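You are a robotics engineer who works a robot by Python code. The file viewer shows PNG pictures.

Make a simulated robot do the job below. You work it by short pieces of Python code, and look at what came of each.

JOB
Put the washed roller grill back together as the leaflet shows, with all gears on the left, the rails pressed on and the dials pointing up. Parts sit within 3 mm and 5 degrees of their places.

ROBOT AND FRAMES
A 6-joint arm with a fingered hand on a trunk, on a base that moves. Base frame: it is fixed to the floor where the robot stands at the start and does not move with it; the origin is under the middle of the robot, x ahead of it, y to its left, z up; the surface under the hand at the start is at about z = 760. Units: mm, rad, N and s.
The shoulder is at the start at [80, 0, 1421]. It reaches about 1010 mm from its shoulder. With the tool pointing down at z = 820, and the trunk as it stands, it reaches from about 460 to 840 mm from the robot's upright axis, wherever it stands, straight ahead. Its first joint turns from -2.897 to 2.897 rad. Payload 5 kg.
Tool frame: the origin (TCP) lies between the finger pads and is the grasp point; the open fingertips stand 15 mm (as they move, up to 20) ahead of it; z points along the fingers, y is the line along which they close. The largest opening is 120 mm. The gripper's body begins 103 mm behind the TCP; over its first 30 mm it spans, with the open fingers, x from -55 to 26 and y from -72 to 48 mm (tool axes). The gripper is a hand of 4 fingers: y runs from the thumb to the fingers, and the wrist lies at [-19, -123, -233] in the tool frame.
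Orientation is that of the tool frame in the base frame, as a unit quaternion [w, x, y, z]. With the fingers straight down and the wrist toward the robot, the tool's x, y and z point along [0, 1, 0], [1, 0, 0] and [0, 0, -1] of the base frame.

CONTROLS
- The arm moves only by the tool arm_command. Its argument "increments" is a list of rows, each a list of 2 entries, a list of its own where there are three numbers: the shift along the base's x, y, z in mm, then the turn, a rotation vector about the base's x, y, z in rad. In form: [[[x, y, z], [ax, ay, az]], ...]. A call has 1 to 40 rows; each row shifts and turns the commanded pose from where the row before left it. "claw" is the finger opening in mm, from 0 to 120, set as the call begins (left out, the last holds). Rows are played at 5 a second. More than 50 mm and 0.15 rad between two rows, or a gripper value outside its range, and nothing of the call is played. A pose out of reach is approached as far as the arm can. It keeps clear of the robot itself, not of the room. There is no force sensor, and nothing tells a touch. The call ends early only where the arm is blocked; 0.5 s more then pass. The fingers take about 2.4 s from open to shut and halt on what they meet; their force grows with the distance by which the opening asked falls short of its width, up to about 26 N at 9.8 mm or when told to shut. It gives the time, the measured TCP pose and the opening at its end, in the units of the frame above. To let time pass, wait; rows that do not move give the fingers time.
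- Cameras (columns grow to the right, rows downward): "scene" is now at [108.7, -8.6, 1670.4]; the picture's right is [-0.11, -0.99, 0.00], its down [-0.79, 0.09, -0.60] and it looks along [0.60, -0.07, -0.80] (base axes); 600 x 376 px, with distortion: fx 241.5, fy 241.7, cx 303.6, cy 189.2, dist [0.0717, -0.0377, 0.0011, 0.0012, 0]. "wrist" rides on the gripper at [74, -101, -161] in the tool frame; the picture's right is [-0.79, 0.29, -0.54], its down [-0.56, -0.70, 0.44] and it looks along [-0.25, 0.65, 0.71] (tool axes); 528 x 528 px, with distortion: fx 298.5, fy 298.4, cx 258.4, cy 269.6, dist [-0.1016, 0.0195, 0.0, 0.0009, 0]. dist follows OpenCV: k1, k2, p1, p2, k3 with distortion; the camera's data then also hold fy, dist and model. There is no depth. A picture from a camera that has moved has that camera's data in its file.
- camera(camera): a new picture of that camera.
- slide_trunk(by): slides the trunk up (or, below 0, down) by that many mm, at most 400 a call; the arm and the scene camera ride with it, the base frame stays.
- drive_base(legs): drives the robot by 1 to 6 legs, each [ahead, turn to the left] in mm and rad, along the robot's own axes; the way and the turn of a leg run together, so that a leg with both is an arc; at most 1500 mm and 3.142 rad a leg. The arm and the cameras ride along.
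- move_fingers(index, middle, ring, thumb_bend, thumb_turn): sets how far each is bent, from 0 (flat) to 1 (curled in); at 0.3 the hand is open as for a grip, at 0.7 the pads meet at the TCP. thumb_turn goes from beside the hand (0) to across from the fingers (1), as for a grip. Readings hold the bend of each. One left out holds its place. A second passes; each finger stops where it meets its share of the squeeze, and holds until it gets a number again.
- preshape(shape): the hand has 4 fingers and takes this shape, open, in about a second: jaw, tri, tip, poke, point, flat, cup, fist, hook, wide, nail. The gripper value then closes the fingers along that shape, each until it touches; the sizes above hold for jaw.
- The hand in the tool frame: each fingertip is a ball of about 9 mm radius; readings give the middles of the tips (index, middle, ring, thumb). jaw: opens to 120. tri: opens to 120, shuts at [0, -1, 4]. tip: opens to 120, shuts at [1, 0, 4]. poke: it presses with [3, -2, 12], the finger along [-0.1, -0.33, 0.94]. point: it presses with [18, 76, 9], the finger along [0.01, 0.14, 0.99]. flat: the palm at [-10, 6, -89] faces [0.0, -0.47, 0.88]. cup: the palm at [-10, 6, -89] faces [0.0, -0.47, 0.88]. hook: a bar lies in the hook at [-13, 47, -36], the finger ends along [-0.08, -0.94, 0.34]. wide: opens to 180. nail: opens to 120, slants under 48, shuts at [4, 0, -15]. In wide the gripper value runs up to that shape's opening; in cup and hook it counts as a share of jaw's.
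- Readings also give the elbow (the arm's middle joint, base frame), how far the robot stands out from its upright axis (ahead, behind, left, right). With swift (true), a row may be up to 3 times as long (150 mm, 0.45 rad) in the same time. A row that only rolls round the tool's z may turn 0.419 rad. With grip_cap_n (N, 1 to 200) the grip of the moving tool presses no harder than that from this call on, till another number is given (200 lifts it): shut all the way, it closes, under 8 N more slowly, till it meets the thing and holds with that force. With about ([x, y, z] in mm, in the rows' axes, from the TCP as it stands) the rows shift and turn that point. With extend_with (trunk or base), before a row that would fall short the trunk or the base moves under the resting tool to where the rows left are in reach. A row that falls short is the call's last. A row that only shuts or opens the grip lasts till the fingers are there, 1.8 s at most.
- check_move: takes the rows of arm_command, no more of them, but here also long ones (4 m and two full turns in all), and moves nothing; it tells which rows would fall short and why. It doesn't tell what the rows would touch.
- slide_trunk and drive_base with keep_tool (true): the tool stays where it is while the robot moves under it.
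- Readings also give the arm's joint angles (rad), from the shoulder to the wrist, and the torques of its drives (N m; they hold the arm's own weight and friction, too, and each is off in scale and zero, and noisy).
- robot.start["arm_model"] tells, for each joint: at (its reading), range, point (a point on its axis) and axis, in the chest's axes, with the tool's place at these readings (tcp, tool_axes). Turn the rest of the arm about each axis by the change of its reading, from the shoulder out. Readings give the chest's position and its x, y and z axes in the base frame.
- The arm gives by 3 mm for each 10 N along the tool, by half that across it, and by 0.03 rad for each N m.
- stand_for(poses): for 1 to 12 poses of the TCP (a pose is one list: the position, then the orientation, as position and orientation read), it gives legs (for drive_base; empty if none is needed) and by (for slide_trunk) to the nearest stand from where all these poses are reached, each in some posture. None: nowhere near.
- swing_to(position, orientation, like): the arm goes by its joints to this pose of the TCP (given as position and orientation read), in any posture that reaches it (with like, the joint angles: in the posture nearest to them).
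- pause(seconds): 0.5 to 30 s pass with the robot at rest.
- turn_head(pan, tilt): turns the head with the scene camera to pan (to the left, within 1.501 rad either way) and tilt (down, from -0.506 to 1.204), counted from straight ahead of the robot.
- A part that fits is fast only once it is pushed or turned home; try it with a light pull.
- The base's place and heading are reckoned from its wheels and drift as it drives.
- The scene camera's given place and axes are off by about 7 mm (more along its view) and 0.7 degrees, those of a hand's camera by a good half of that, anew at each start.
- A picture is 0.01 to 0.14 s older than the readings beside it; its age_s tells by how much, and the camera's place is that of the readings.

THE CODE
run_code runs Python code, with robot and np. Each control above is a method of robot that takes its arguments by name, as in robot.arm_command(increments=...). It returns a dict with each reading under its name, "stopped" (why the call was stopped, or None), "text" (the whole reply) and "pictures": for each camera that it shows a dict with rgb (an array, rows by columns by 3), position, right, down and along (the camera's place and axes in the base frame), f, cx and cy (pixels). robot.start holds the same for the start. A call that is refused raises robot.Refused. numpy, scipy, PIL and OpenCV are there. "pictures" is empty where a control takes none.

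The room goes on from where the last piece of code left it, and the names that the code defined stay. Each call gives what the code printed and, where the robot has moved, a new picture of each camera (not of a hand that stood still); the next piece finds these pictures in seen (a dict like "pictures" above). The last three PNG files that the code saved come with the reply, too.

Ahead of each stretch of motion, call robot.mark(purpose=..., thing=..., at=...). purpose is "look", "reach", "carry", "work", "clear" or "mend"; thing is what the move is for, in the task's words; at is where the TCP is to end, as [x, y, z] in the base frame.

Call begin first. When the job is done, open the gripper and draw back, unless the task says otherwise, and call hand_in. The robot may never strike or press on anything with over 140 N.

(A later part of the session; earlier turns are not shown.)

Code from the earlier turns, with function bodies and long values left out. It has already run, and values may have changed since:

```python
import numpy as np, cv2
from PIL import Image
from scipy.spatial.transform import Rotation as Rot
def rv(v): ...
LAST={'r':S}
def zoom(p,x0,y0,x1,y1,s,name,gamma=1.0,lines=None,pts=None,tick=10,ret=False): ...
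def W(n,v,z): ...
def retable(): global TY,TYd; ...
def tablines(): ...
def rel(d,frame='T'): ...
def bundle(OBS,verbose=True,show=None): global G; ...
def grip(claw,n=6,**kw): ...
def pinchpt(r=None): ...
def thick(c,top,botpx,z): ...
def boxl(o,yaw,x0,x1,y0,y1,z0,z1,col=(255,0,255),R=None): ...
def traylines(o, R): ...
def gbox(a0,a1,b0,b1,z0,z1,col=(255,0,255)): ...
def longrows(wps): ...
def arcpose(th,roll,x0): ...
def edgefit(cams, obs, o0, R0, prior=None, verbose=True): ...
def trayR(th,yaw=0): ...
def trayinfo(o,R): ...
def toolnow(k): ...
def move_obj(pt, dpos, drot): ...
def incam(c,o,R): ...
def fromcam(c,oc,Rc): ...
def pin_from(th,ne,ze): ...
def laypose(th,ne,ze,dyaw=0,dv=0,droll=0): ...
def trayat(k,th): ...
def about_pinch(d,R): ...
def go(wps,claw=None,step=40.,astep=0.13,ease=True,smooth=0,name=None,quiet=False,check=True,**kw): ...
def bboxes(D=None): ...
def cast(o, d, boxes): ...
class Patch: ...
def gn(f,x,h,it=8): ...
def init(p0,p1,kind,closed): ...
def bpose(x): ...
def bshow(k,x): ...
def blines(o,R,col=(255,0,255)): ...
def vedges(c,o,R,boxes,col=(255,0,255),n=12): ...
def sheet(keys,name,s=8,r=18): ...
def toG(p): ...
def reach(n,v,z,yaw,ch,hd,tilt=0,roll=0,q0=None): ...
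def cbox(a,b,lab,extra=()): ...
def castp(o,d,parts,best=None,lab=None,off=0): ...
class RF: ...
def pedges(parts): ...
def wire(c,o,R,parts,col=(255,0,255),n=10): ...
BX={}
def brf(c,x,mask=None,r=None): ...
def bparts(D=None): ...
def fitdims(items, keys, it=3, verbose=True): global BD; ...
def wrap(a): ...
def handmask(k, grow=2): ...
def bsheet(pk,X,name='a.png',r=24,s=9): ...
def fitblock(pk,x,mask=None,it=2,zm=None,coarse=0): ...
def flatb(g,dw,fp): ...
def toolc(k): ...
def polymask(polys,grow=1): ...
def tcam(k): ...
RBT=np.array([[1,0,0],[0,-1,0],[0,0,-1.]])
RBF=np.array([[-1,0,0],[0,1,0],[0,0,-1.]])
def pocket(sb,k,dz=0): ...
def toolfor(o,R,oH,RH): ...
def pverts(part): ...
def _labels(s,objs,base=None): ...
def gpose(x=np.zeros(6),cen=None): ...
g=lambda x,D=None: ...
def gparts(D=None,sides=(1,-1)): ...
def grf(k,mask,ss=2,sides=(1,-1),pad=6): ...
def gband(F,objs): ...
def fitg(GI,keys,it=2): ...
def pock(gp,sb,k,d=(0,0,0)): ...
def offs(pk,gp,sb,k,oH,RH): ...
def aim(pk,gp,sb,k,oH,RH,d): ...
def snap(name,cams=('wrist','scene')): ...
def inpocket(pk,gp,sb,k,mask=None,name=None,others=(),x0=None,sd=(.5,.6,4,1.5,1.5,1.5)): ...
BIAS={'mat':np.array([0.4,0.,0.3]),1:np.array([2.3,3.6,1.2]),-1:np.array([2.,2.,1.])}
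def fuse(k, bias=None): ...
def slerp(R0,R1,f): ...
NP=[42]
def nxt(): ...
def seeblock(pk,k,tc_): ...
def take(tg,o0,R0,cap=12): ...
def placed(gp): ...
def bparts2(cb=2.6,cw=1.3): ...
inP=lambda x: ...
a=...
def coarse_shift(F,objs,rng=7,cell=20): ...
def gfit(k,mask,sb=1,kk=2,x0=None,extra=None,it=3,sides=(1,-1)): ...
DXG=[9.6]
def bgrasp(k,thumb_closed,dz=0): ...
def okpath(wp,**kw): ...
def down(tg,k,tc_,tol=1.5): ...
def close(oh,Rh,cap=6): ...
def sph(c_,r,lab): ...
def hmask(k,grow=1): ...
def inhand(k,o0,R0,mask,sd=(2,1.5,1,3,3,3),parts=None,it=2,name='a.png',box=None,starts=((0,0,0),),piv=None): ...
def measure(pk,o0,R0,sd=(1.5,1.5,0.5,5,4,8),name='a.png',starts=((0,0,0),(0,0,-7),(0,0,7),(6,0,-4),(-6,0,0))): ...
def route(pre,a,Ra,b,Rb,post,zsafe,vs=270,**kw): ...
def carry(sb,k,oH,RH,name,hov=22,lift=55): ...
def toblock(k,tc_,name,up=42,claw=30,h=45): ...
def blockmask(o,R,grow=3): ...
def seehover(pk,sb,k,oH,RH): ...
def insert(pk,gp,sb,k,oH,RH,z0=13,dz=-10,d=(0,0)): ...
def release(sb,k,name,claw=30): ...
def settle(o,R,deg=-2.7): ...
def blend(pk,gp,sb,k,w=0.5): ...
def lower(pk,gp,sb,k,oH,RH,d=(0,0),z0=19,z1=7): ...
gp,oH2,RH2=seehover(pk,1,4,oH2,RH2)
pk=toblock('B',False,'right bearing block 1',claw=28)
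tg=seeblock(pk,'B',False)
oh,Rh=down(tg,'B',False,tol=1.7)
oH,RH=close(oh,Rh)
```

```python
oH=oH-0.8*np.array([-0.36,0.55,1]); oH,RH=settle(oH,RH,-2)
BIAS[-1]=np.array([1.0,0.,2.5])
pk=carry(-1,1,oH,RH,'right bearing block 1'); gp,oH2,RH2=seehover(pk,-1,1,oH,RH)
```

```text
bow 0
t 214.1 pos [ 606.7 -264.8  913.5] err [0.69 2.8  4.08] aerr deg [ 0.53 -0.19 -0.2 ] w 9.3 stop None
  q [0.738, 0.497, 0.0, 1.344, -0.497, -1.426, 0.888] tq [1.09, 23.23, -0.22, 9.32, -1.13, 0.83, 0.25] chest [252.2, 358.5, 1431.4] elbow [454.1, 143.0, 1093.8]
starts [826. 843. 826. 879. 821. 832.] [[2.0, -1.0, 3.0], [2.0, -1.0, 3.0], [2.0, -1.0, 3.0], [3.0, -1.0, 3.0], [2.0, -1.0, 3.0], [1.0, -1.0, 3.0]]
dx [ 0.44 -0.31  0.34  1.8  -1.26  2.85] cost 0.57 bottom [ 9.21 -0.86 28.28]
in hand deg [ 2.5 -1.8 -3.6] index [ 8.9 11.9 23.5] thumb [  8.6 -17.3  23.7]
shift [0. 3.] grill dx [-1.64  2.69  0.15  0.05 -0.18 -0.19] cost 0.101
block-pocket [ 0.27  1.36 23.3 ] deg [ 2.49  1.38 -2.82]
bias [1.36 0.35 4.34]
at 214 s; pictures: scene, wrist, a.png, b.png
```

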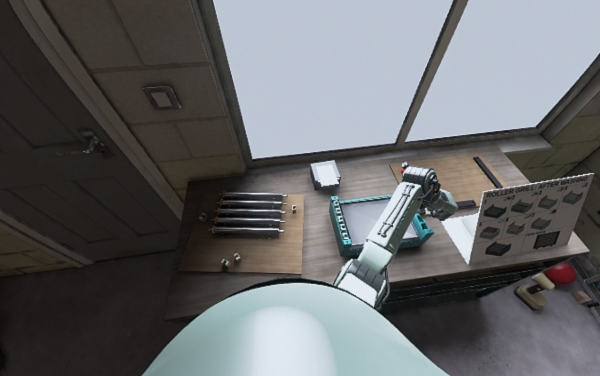

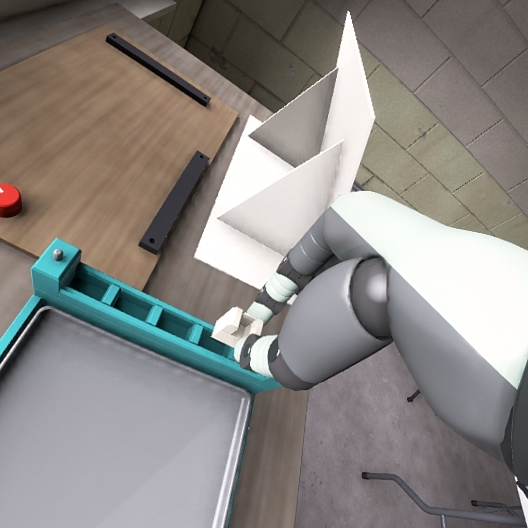

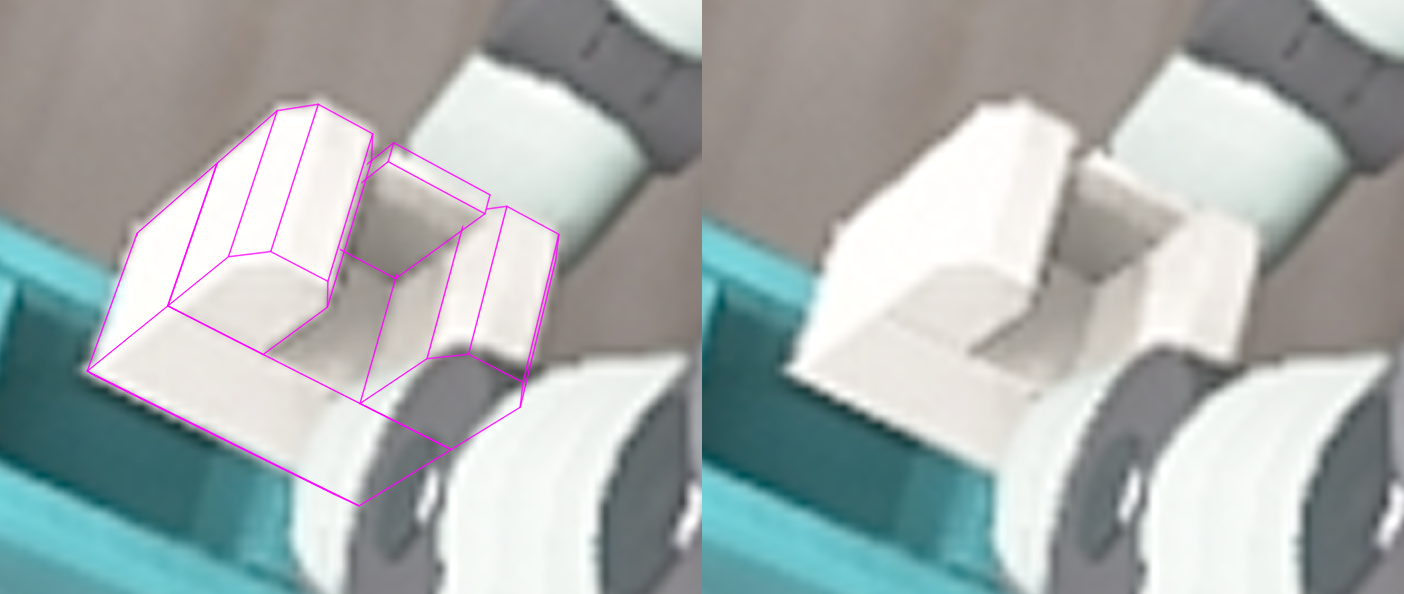

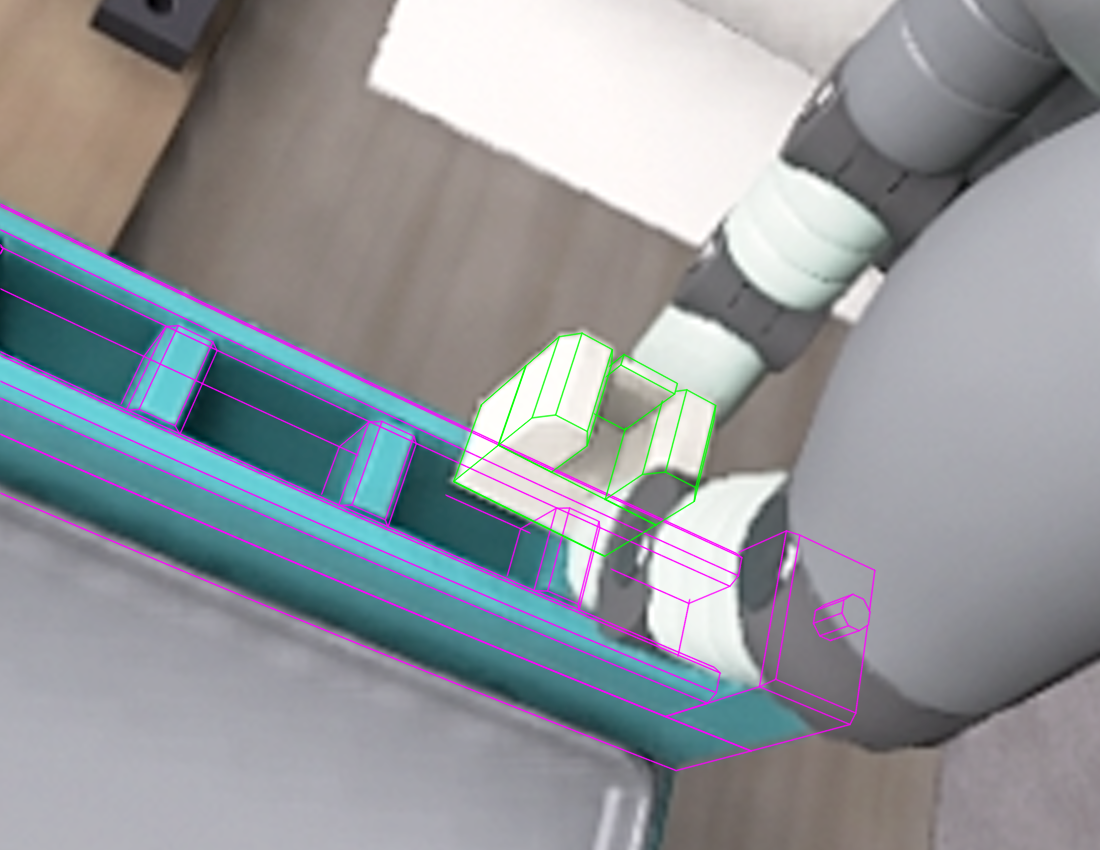

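```python
oH2,RH2=settle(oH2,RH2,-0.9); BIAS[-1]=np.array([1.4,0.4,3.5])
insert(pk,gp,-1,1,oH2,RH2,dz=-9.5); release(-1,1,'right bearing block 1')
```

```text
t 215.6 pos [ 604.1 -265.9  877.1] err [-0.92  2.04  0.75] aerr deg [ 0.09 -0.25 -0.26] w 9.3 stop None
  q [0.74, 0.442, 0.0, 1.311, -0.517, -1.283, 0.93] tq [0.88, 21.94, -0.25, 9.9, -1.13, 0.88, 0.22] chest [252.4, 358.3, 1431.4] elbow [440.9, 159.2, 1079.4]
shift [-1.  2.] grill dx [ 0.03  1.36 -0.36 -0.09 -0.09 -0.04] cost 0.134
block-pocket [ -0.55   0.19 -12.14] deg [-0.25 -0.58 -0.38]
slip px (np.float64(-0.9689376255994792), 0, -1)
t 217.1 pos [ 603.9 -265.8  877.2] err [-1.12  2.14  0.85] aerr deg [ 0.09 -0.25 -0.26] w 31.9 stop None
  q [0.74, 0.442, 0.0, 1.311, -0.517, -1.283, 0.93] tq [0.58, 22.52, 0.01, 9.64, -1.06, 0.84, 0.18] chest [252.3, 358.3, 1431.4] elbow [440.9, 159.2, 1079.4]
  tips [[1.8, 25.8, 4.9], [-12.3, -4.2, -56.6], [-33.1, -8.1, -65.7], [-0.9, -26.0, 4.0]] bend [0.59, 0.94, 0.95, 0.6, 1.0]
shift [-1.  2.] grill dx [ 0.04  1.48 -0.33  0.01 -0.11 -0.09] cost 0.143
pocket -1 1 off [-0.85 -0.55 -0.31 -1.59  1.51 -2.74] cost 0.42
at 217 s; pictures: scene, wrist, a.png, b.png
```

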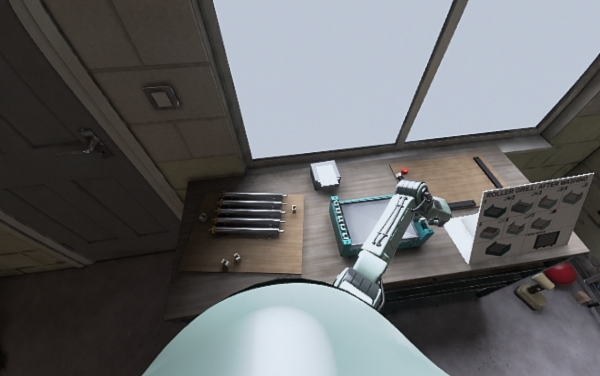

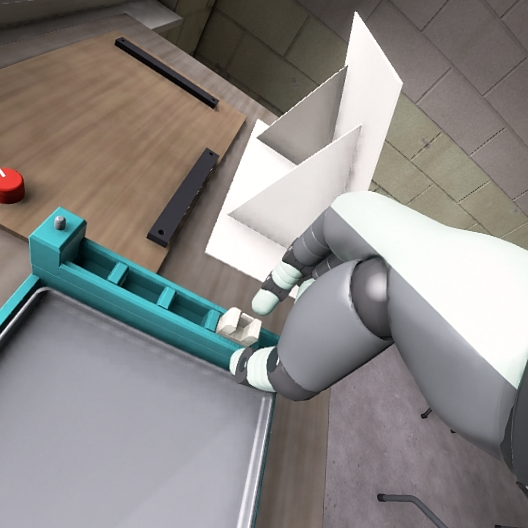

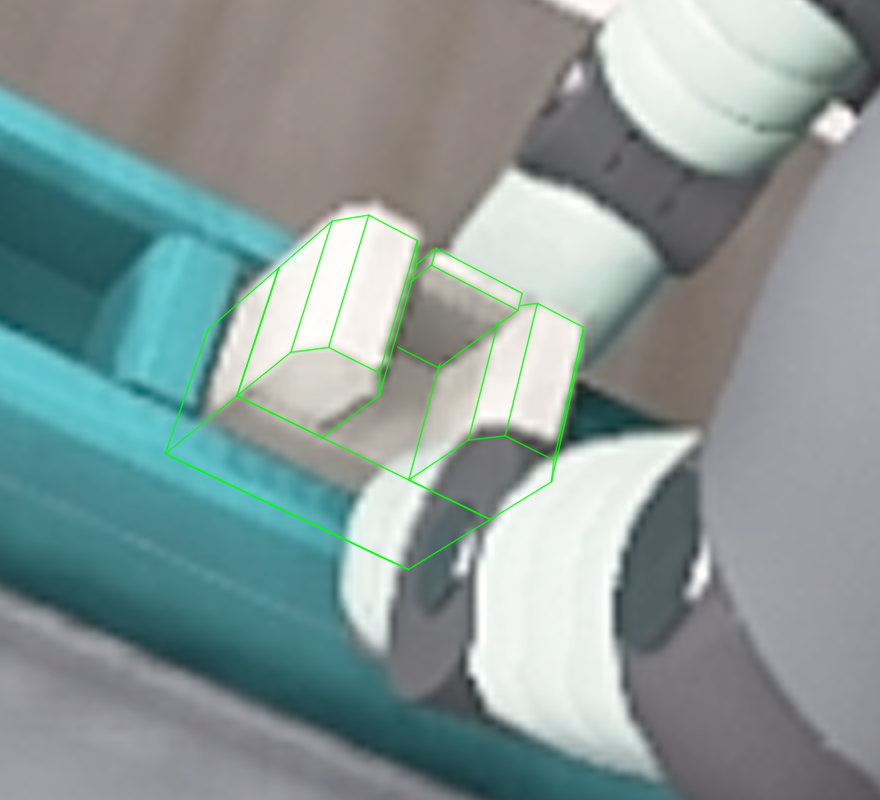

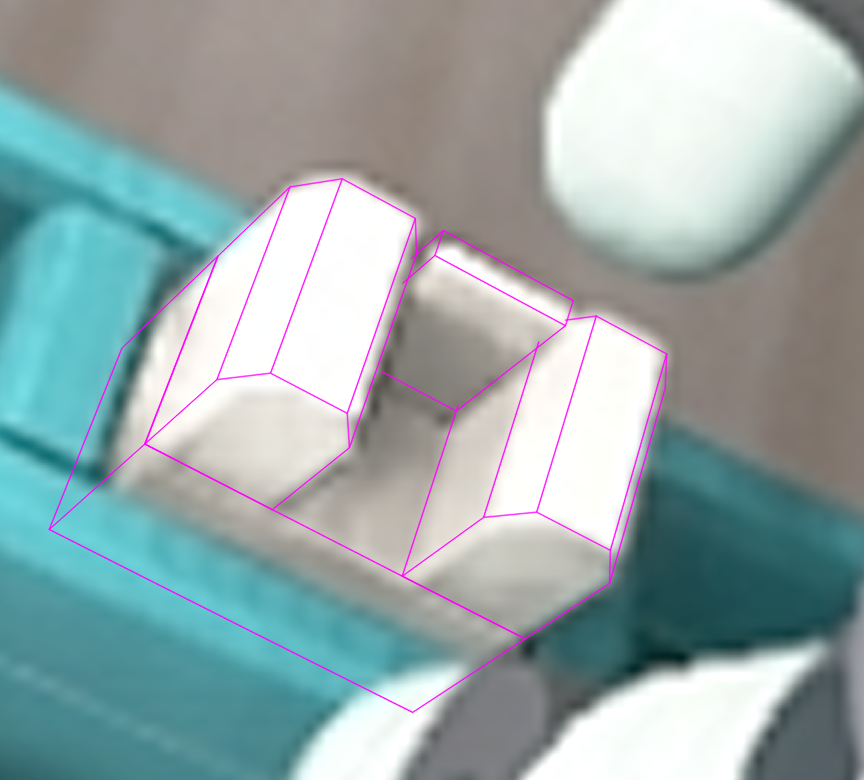

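```python
BIAS[-1]=np.array([0.8,0.4,2.2]); BIAS['mat']=np.array([0.5,2.0,1.8]); DXG[0]=-7.8
for k in 'EF': BX[k][:2]+=W(0,-1.5,0)[:2]
pk=toblock('F',False,'right bearing block 2',claw=28); tg=seeblock(pk,'F',False)
```

```text
bow 0
t 221.5 pos [769.8 470.6 840.9] err [-0.31  3.    1.6 ] aerr deg [ 0.06  0.15 -0.13] w 25.0 stop None
  q [-0.819, 0.058, 0.0, 1.768, -0.627, -1.648, 1.243] tq [1.33, 12.77, 0.02, 9.01, -1.28, 0.43, 0.18] chest [251.9, 359.3, 1431.9] elbow [382.9, 370.5, 1027.2]
F moved [-0.34  0.22] -3.2 cost 0.75
tool-cmd [0.19 2.38 2.06]
at 222 s; pictures: scene, wrist, a.png
```

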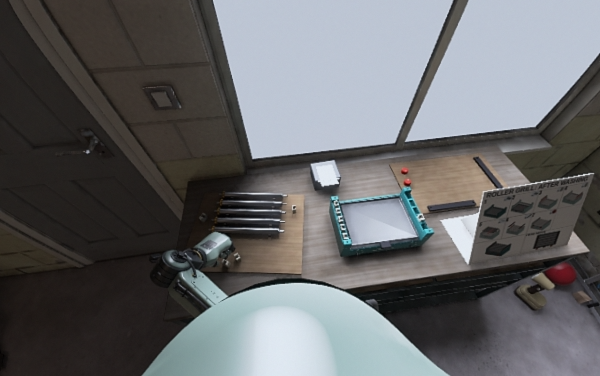

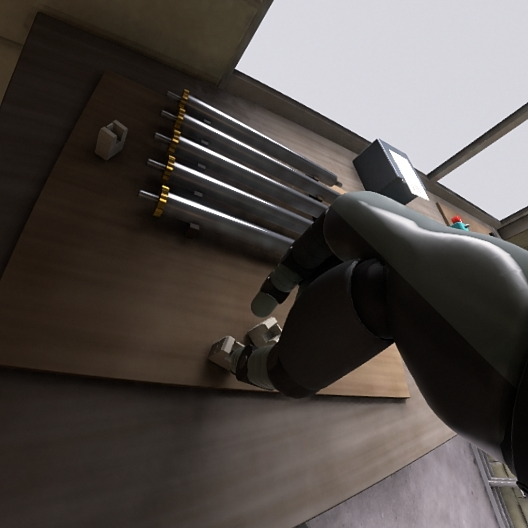

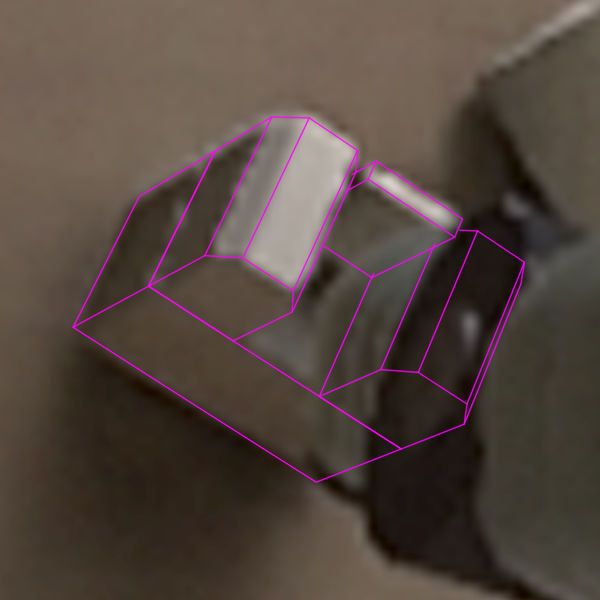

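```python
oh,Rh=down(tg,'F',False,tol=3); pk='w%d'%NP[0]; tc=tcam(pk)
zoom(tc,205,280,305,380,9,'a.png',0.6,lines=wire(tc,oh,Rh,bparts2()))
```

```text
block in tool [-8.2  0.8 26.9] err [-0.4  0.6 -0.3] cost 0.19 tool-cmd [0.4 2.4 1.8] tips [1.0, 22.7, 5.0] [-0.9, -23.5, 4.5]
at 223 s; pictures: scene, wrist, a.png
```

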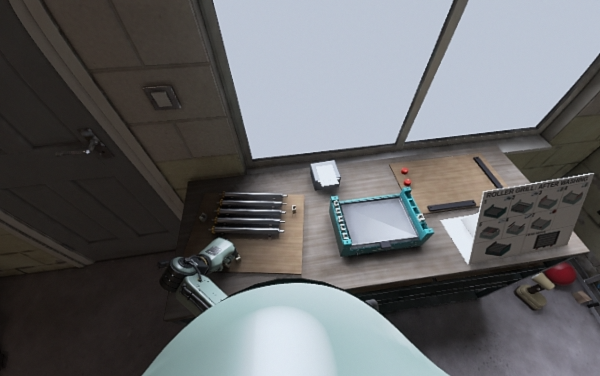

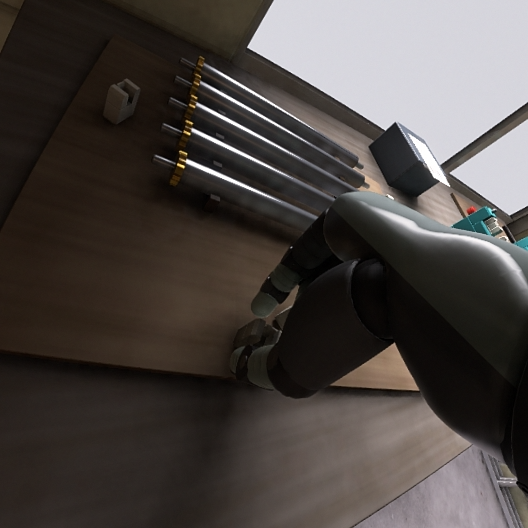

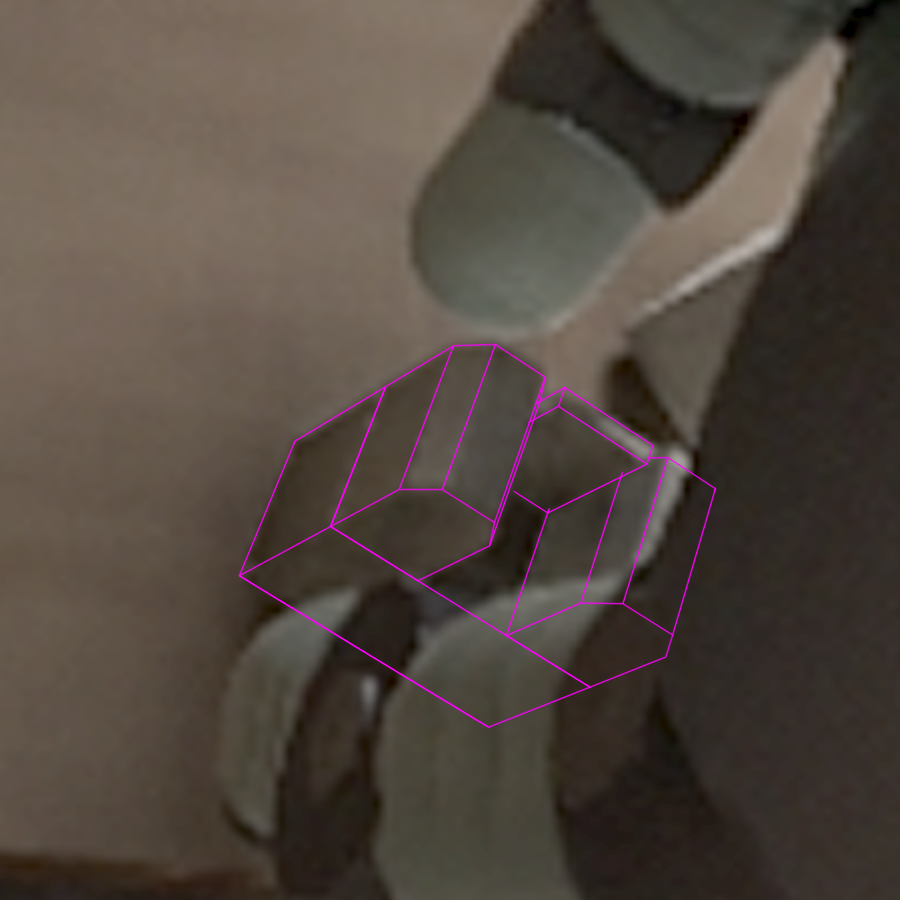

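```python
grip(0,1,grip_cap_n=6); n=nxt(); snap(n,('wrist',)); pk0='w'+n
assert 6.5<LAST['r']['width']<13.5
RH=rv(np.radians([2.3,-1.5,-4.5]))@RBF; oH=np.array([-8.4,0.5,27.])
tc=tcam(pk0); a=zoom(tc,215,290,295,370,9,'',0.6,lines=wire(tc,oH,RH,bparts2()),ret=True)
pk=carry(-1,0,oH,RH,'right bearing block 2',hov=23); tc=tcam(pk); print(LAST['r']['fingertips'])
Image.fromarray(np.hstack([a,zoom(tc,215,290,295,370,9,'',1.2,lines=wire(tc,oH,RH,bparts2()),ret=True)])).save('a.png')
zoom(tc,215,290,295,370,12,'b.png',1.5)
```

```text
t 224.1 pos [771.  469.9 796. ] err [0.85 2.39 1.96] aerr deg [ 0.17  0.19 -0.24] w 6.2 stop None
  q [-0.817, 0.047, 0.0, 1.646, -0.623, -1.538, 1.319] tq [0.74, 13.03, -0.56, 8.99, -1.37, 0.32, 0.19] chest [251.7, 359.3, 1431.9] elbow [377.9, 364.8, 1023.2]
  tips [[2.3, 12.9, 5.4], [-11.7, -3.4, -63.3], [-32.9, -7.9, -71.7], [0.2, -15.4, 4.3]] bend [0.66, 0.97, 0.98, 0.67, 1.0]
Traceback (most recent call last):
  File "code159", line 2, in <module>
    assert 6.5<LAST['r']['width']<13.5
           ^^^^^^^^^^^^^^^^^^^^^^^^^^^
AssertionError
at 224 s; pictures: scene, wrist
```

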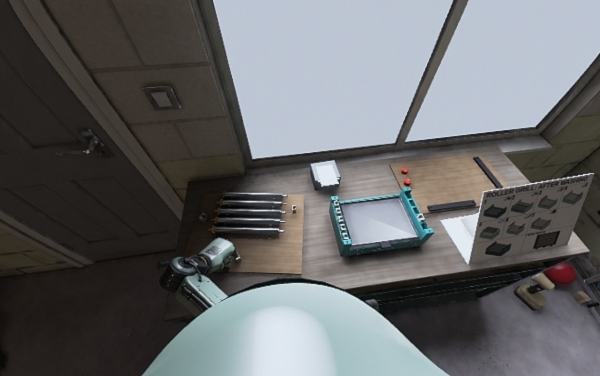

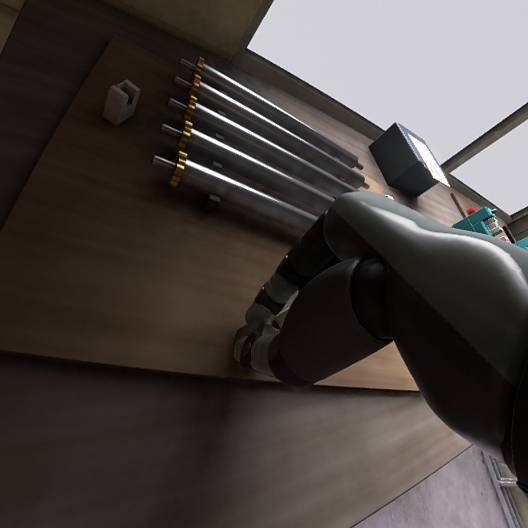

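```python
RH=rv(np.radians([2.3,-1.5,-4.5]))@RBF; oH=np.array([-8.4,0.5,27.])
tc=tcam(pk0); tc['rgb']=np.clip(tc['rgb']*2.2,0,255).astype(np.uint8); a=zoom(tc,215,290,295,370,9,'',0.8,lines=wire(tc,oH,RH,bparts2()),ret=True)
Image.fromarray(np.hstack([a,zoom(tc,215,290,295,370,9,'',0.8,ret=True)])).save('a.png')
```

```text
at 224 s; pictures: a.png
```

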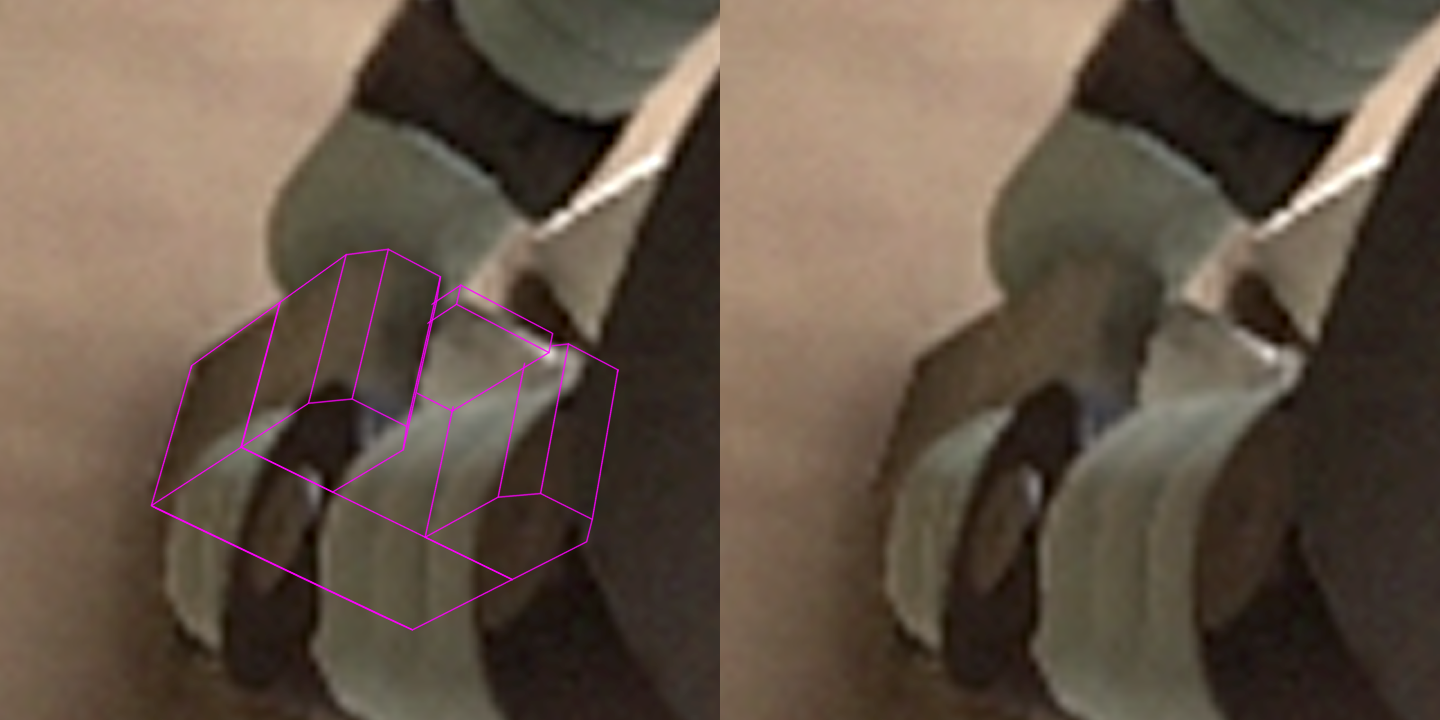

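```python
pk=carry(-1,0,oH,RH,'right bearing block 2',hov=23); print(LAST['r']['fingertips'])
gp,oH2,RH2=seehover(pk,-1,0,oH,RH)
```

```text
bow 0
t 228.5 pos [ 587.7 -262.5  912.7] err [-0.31  1.19  2.46] aerr deg [ 0.47 -0.37 -0.33] w 7.2 stop None
  q [0.766, 0.435, 0.0, 1.433, -0.482, -1.393, 0.84] tq [0.42, 21.81, -0.07, 9.3, -1.04, 0.99, 0.22] chest [251.7, 358.9, 1431.9] elbow [433.2, 159.9, 1079.3]
[[2.3, 12.9, 5.4], [-11.4, -2.5, -68.9], [-33.2, -5.7, -78.3], [0.1, -15.0, 3.1]]
starts [416. 470. 406. 412. 407. 570.] [[-0.0, 2.0, 2.0], [2.0, 2.0, 1.0], [-0.0, 2.0, 2.0], [-0.0, 2.0, 2.0], [-0.0, 2.0, 2.0], [-0.0, 2.0, -5.0]]
dx [ 0.4   0.03  0.13 -0.36  2.31  2.  ] cost 0.53 bottom [-7.09  0.36 27.49]
in hand deg [ 1.9  0.8 -2.5] index [-9.2 12.2 22.4] thumb [ -8.2 -15.8  23.8]
shift [0. 1.] grill dx [-0.41  1.48  0.47 -0.01 -0.05 -0.29] cost 0.108
block-pocket [ 1.09 -0.54 22.44] deg [ 0.16 -2.62 -2.02]
bias [ 0.17 -0.39  2.14]
at 229 s; pictures: scene, wrist, a.png, b.png
```

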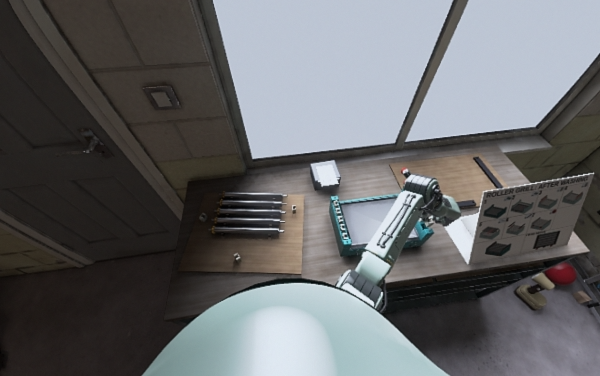

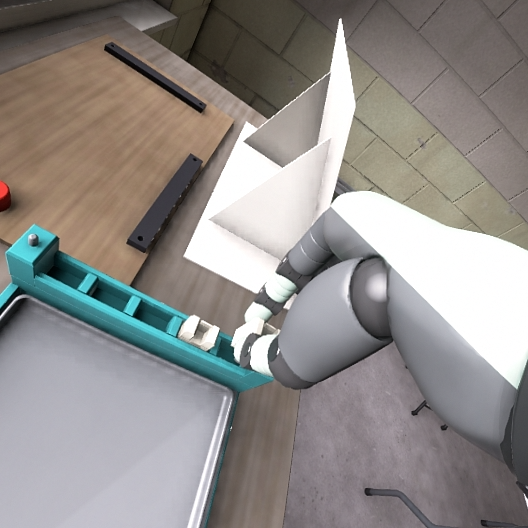

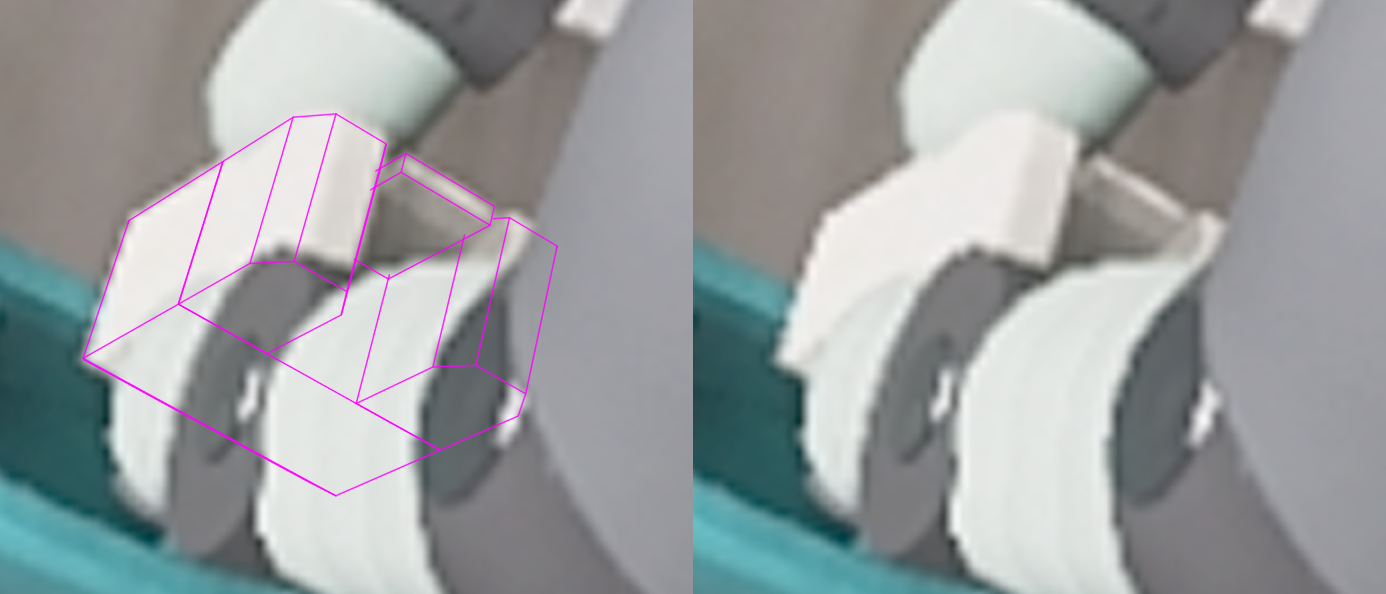

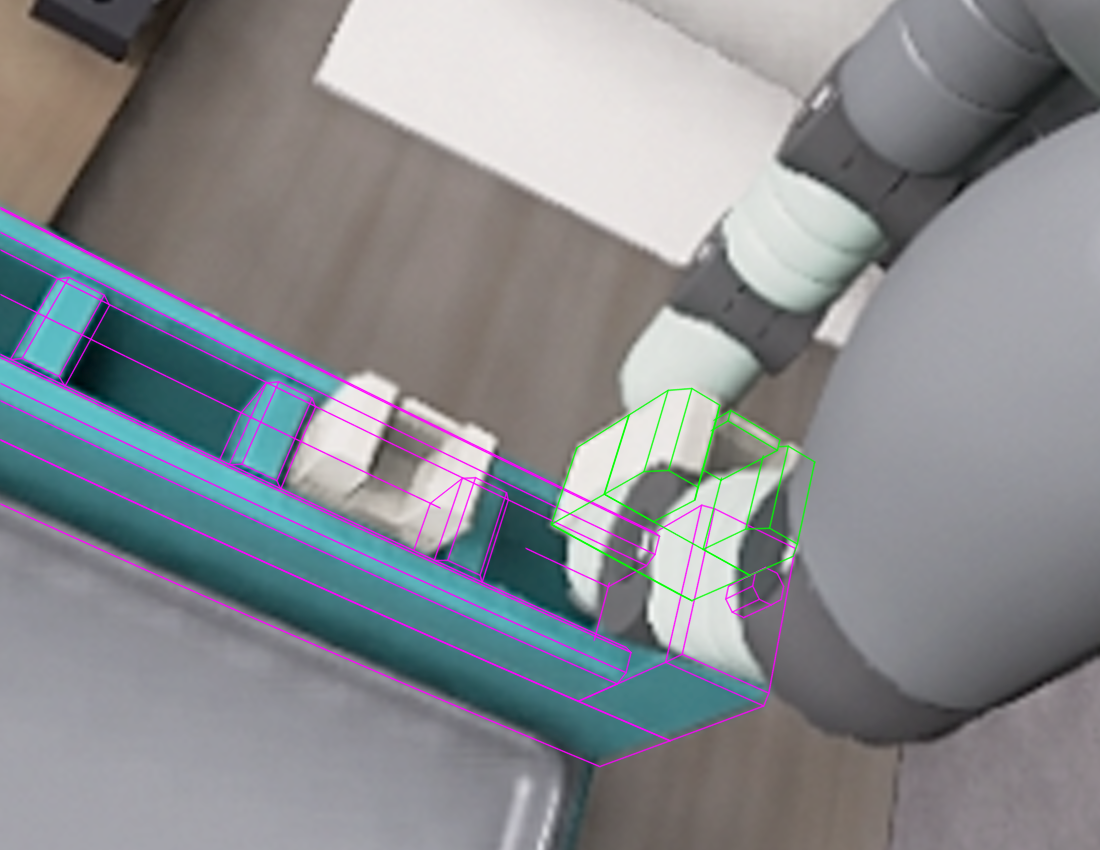

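```python
oH2,RH2=settle(oH2,RH2,-0.8)
insert(pk,gp,-1,0,oH2,RH2,z0=18,dz=-9.5,d=(0.5,-0.2)); release(-1,0,'right bearing block 2')
```

```text
t 229.9 pos [ 589.5 -261.4  880.8] err [0.67 1.8  2.81] aerr deg [ 0.17 -0.25 -0.22] w 7.2 stop None
  q [0.75, 0.435, 0.0, 1.339, -0.522, -1.321, 0.857] tq [0.42, 21.64, -0.33, 9.57, -0.81, 0.9, 0.23] chest [251.6, 359.0, 1431.9] elbow [435.6, 160.3, 1080.5]
shift [0. 0.] grill dx [ 0.21  0.48  0.41 -0.26 -0.03 -0.08] cost 0.158
block-pocket [ 1.1   0.19 -8.84] deg [-0.22  0.09 -0.08]
slip px (np.float64(-0.8857585330046766), -1, 4)
Traceback (most recent call last):
  File "code162", line 2, in <module>
    insert(pk,gp,-1,0,oH2,RH2,z0=18,dz=-9.5,d=(0.5,-0.2)); release(-1,0,'right bearing block 2')
    ~~~~~~^^^^^^^^^^^^^^^^^^^^^^^^^^^^^^^^^^^^^^^^^^^^^^^
  File "code143", line 10, in insert
    if dd[2]>-7 or np.hypot(*cs[0][1:])>2.3: raise RuntimeError('not in')
                                             ^^^^^^^^^^^^^^^^^^^^^^^^^^^^
RuntimeError: not in
at 230 s; pictures: scene, wrist, a.png
```

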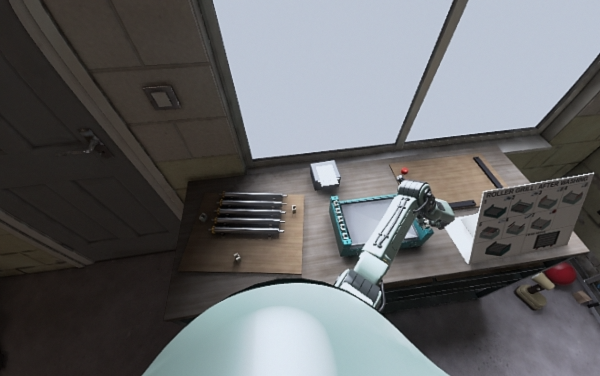

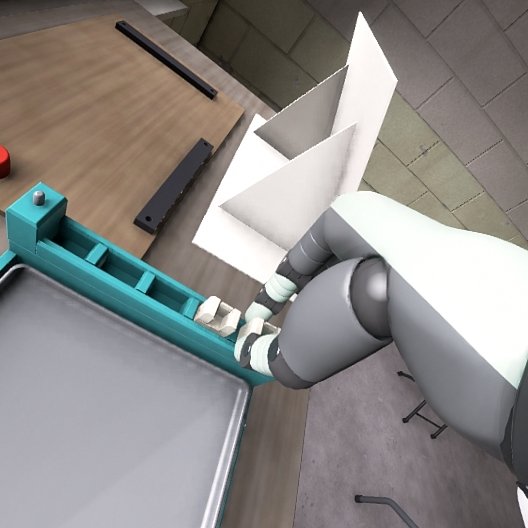

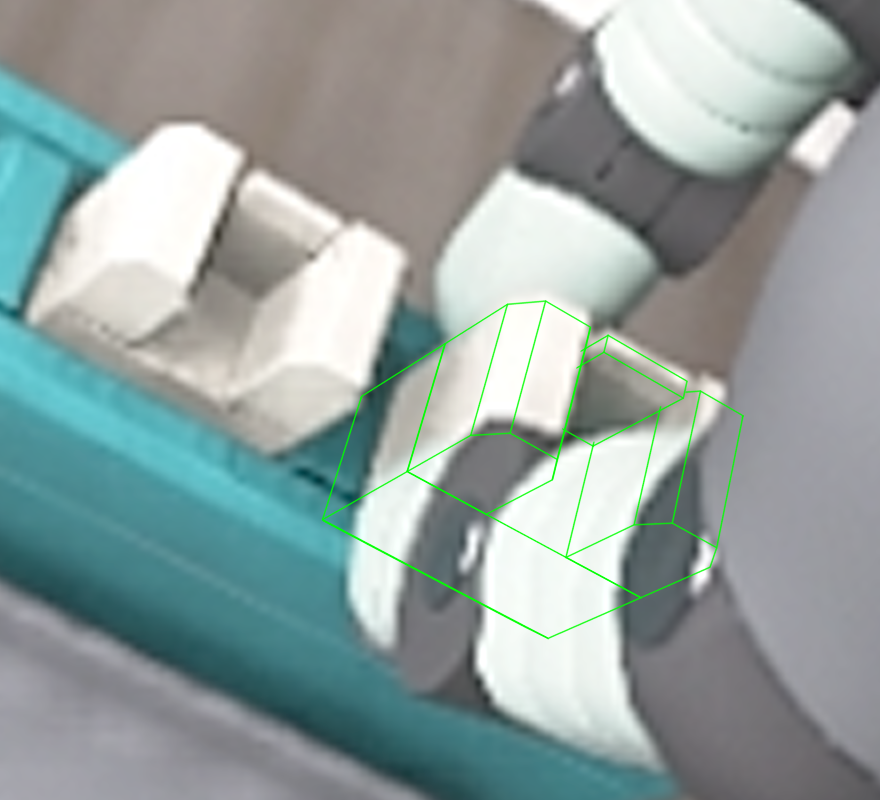

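```python
release(-1,0,'right bearing block 2')
```

```text
t 231.6 pos [ 589.7 -261.4  881. ] err [0.87 1.8  3.01] aerr deg [ 0.17 -0.25 -0.22] w 31.0 stop None
  q [0.75, 0.435, 0.0, 1.339, -0.522, -1.321, 0.857] tq [0.62, 22.54, -0.38, 9.73, -1.08, 0.82, 0.19] chest [251.7, 359.0, 1431.9] elbow [435.6, 160.3, 1080.5]
  tips [[0.5, 25.2, 4.1], [-10.9, -4.9, -56.2], [-33.5, -8.4, -66.4], [0.2, -25.7, 3.8]] bend [0.59, 0.93, 0.95, 0.6, 1.0]
shift [0. 0.] grill dx [ 0.3   0.57  0.47 -0.02  0.   -0.12] cost 0.163
pocket -1 0 off [ 0.17  0.04 -0.11 -0.3   0.98 -0.41] cost 0.35
at 232 s; pictures: scene, wrist, b.png
```

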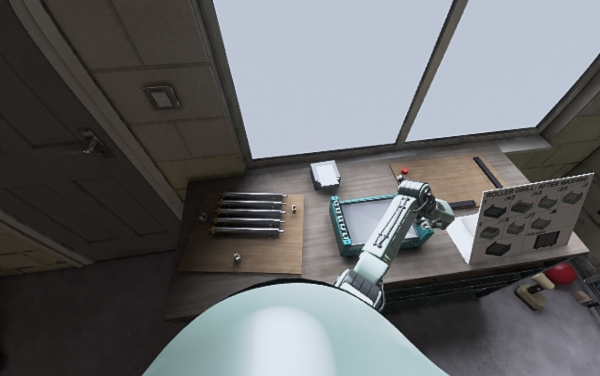

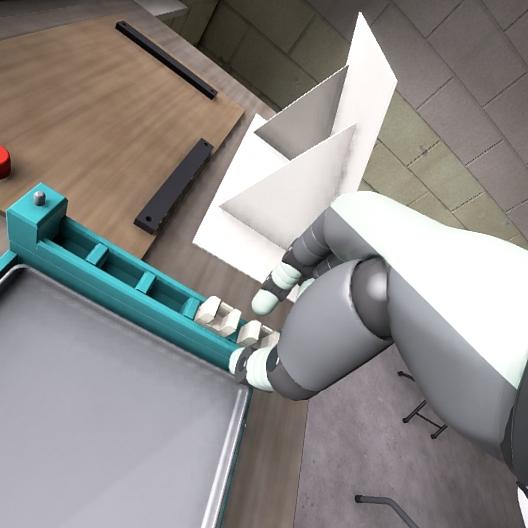

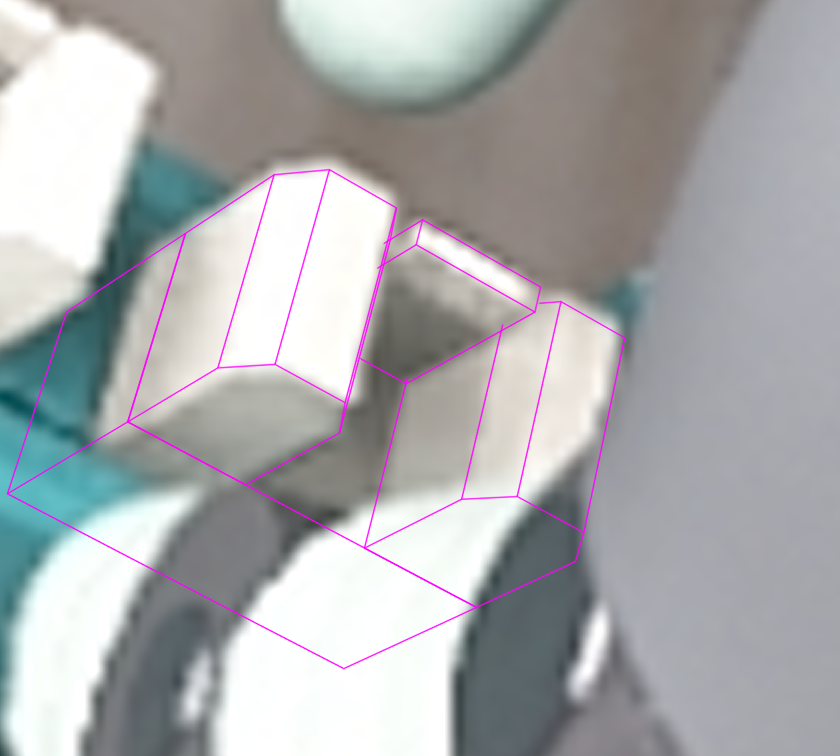

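```python
DXG[0]=8.8; BIAS[-1]=np.array([0.7,0.4,2.3])
pk=toblock('E',False,'right bearing block 3',claw=28); tg=seeblock(pk,'E',False)
```

```text
bow 0
t 235.9 pos [759.2 417.9 842.1] err [-0.72  3.25  2.8 ] aerr deg [ 0.13 -0.1  -0.13] w 28.3 stop None
  q [-0.744, 0.126, 0.0, 1.684, -0.663, -1.899, 1.613] tq [1.22, 13.76, -0.37, 8.46, -1.24, 0.05, 0.15] chest [251.7, 359.1, 1431.9] elbow [408.7, 378.2, 1029.6]
E moved [-0.86 -0.98] 0.0 cost 0.86
tool-cmd [-0.35  2.52  2.31]
at 236 s; pictures: scene, wrist, a.png
```

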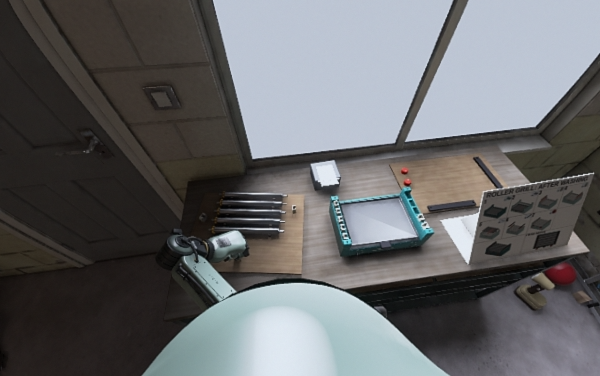

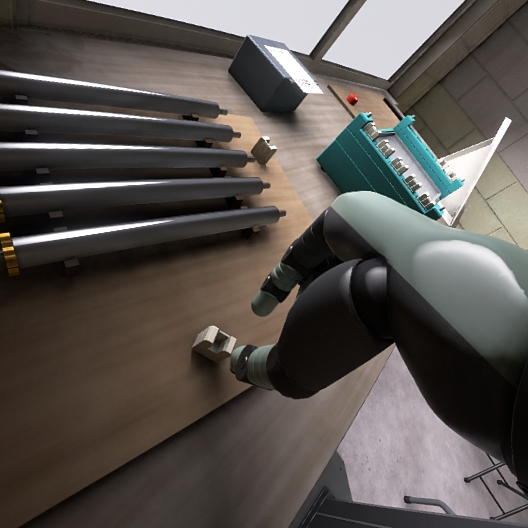

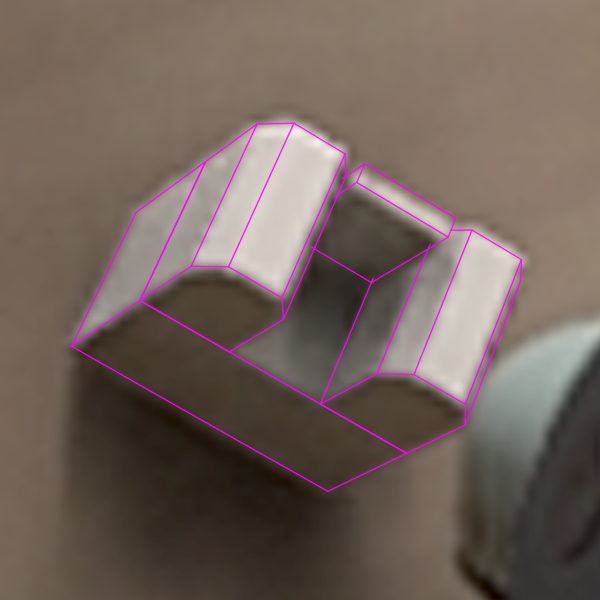

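```python
def gripok(oH,RH):
    tp=np.array(LAST['r']['fingertips']); a=np.degrees(Rot.from_matrix(RH@(RBT if RH[1,1]<0 else RBF).T).as_rotvec()); assert 25<np.linalg.norm(tp[0]-tp[3])<34 and np.abs(a).max()<9
def tilted(o,R):
    a=np.degrees(Rot.from_matrix(R@RBF.T).as_rotvec()); Q=rv(np.radians([2.3-a[0],0,-4-a[2]])); c_=np.array([1,0,4.2]); return c_+Q@(o-c_),Q@R
oh,Rh=down(tg,'E',False,tol=1.7); oH,RH=close(oh,Rh); gripok(oH,RH); oH,RH=tilted(oH,RH)
pk=carry(-1,2,oH,RH,'right bearing block 3'); gp,oH2,RH2=seehover(pk,-1,2,oH,RH)
```

```text
block in tool [ 8.4 -0.3 27. ] err [-0.4 -0.5 -0.2] cost 0.78 tool-cmd [0.4 1.5 2.1] tips [0.8, 23.1, 5.1] [0.4, -23.6, 4.2]
t 238.3 pos [760.1 414.3 796.5] err [0.4  0.92 2.71] aerr deg [ 0.47 -0.06 -0.25] w 13.3 stop None
  q [-0.737, 0.115, 0.0, 1.564, -0.639, -1.789, 1.689] tq [0.62, 14.48, 0.14, 7.99, -1.37, -0.12, 0.19] chest [251.8, 359.3, 1431.9] elbow [405.0, 376.2, 1032.2]
  tips [[1.4, 13.1, 5.3], [-11.2, -4.4, -58.8], [-32.4, -8.1, -68.3], [0.0, -14.7, 2.5]] bend [0.66, 0.95, 0.97, 0.66, 1.0]
starts [453. 791. 432. 710. 446.] [[1.0, -1.0, -4.0], [4.0, 1.0, -4.0], [2.0, -1.0, -4.0], [9.0, 2.0, -1.0], [2.0, -0.0, -4.0]]
dx [ 0.03  2.68  0.53  1.66 -0.46 -4.02] cost 0.34 bottom [ 8.17  1.21 27.54]
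in hand deg [ 1.2 -0.6 -4.2] index [ 7.9 10.9 22.4] thumb [  7.2 -17.   24.6]
bow 0
t 242.6 pos [ 643.  -275.1  909.9] err [0.26 0.57 0.54] aerr deg [ 0.58 -0.37 -0.11] w 7.3 stop None
  q [0.695, 0.545, 0.0, 1.243, -0.524, -1.354, 0.92] tq [0.71, 24.2, -0.61, 9.86, -1.16, 0.84, 0.21] chest [251.6, 359.1, 1431.9] elbow [469.5, 134.4, 1103.8]
starts [894. 902. 887. 922. 906. 902.] [[-0.0, -2.0, 0.0], [1.0, -2.0, 1.0], [-0.0, -2.0, 1.0], [1.0, -2.0, 1.0], [-0.0, -2.0, 1.0], [1.0, -2.0, 1.0]]
dx [ 0.99 -0.56 -0.4  -0.07 -1.66  0.89] cost 0.63 bottom [ 8.46  0.37 27.35]
in hand deg [ 2.3 -2.2 -3.1] index [ 8.6 11.4 22.2] thumb [  8.2 -17.8  22.3]
shift [0. 2.] grill dx [-0.61  1.   -0.96 -0.08  0.1  -0.48] cost 0.106
block-pocket [-0.77 -0.93 20.74] deg [ 0.68  1.28 -0.58]
bias [-0.82 -0.82  0.83]
at 243 s; pictures: scene, wrist, a.png, b.png
```

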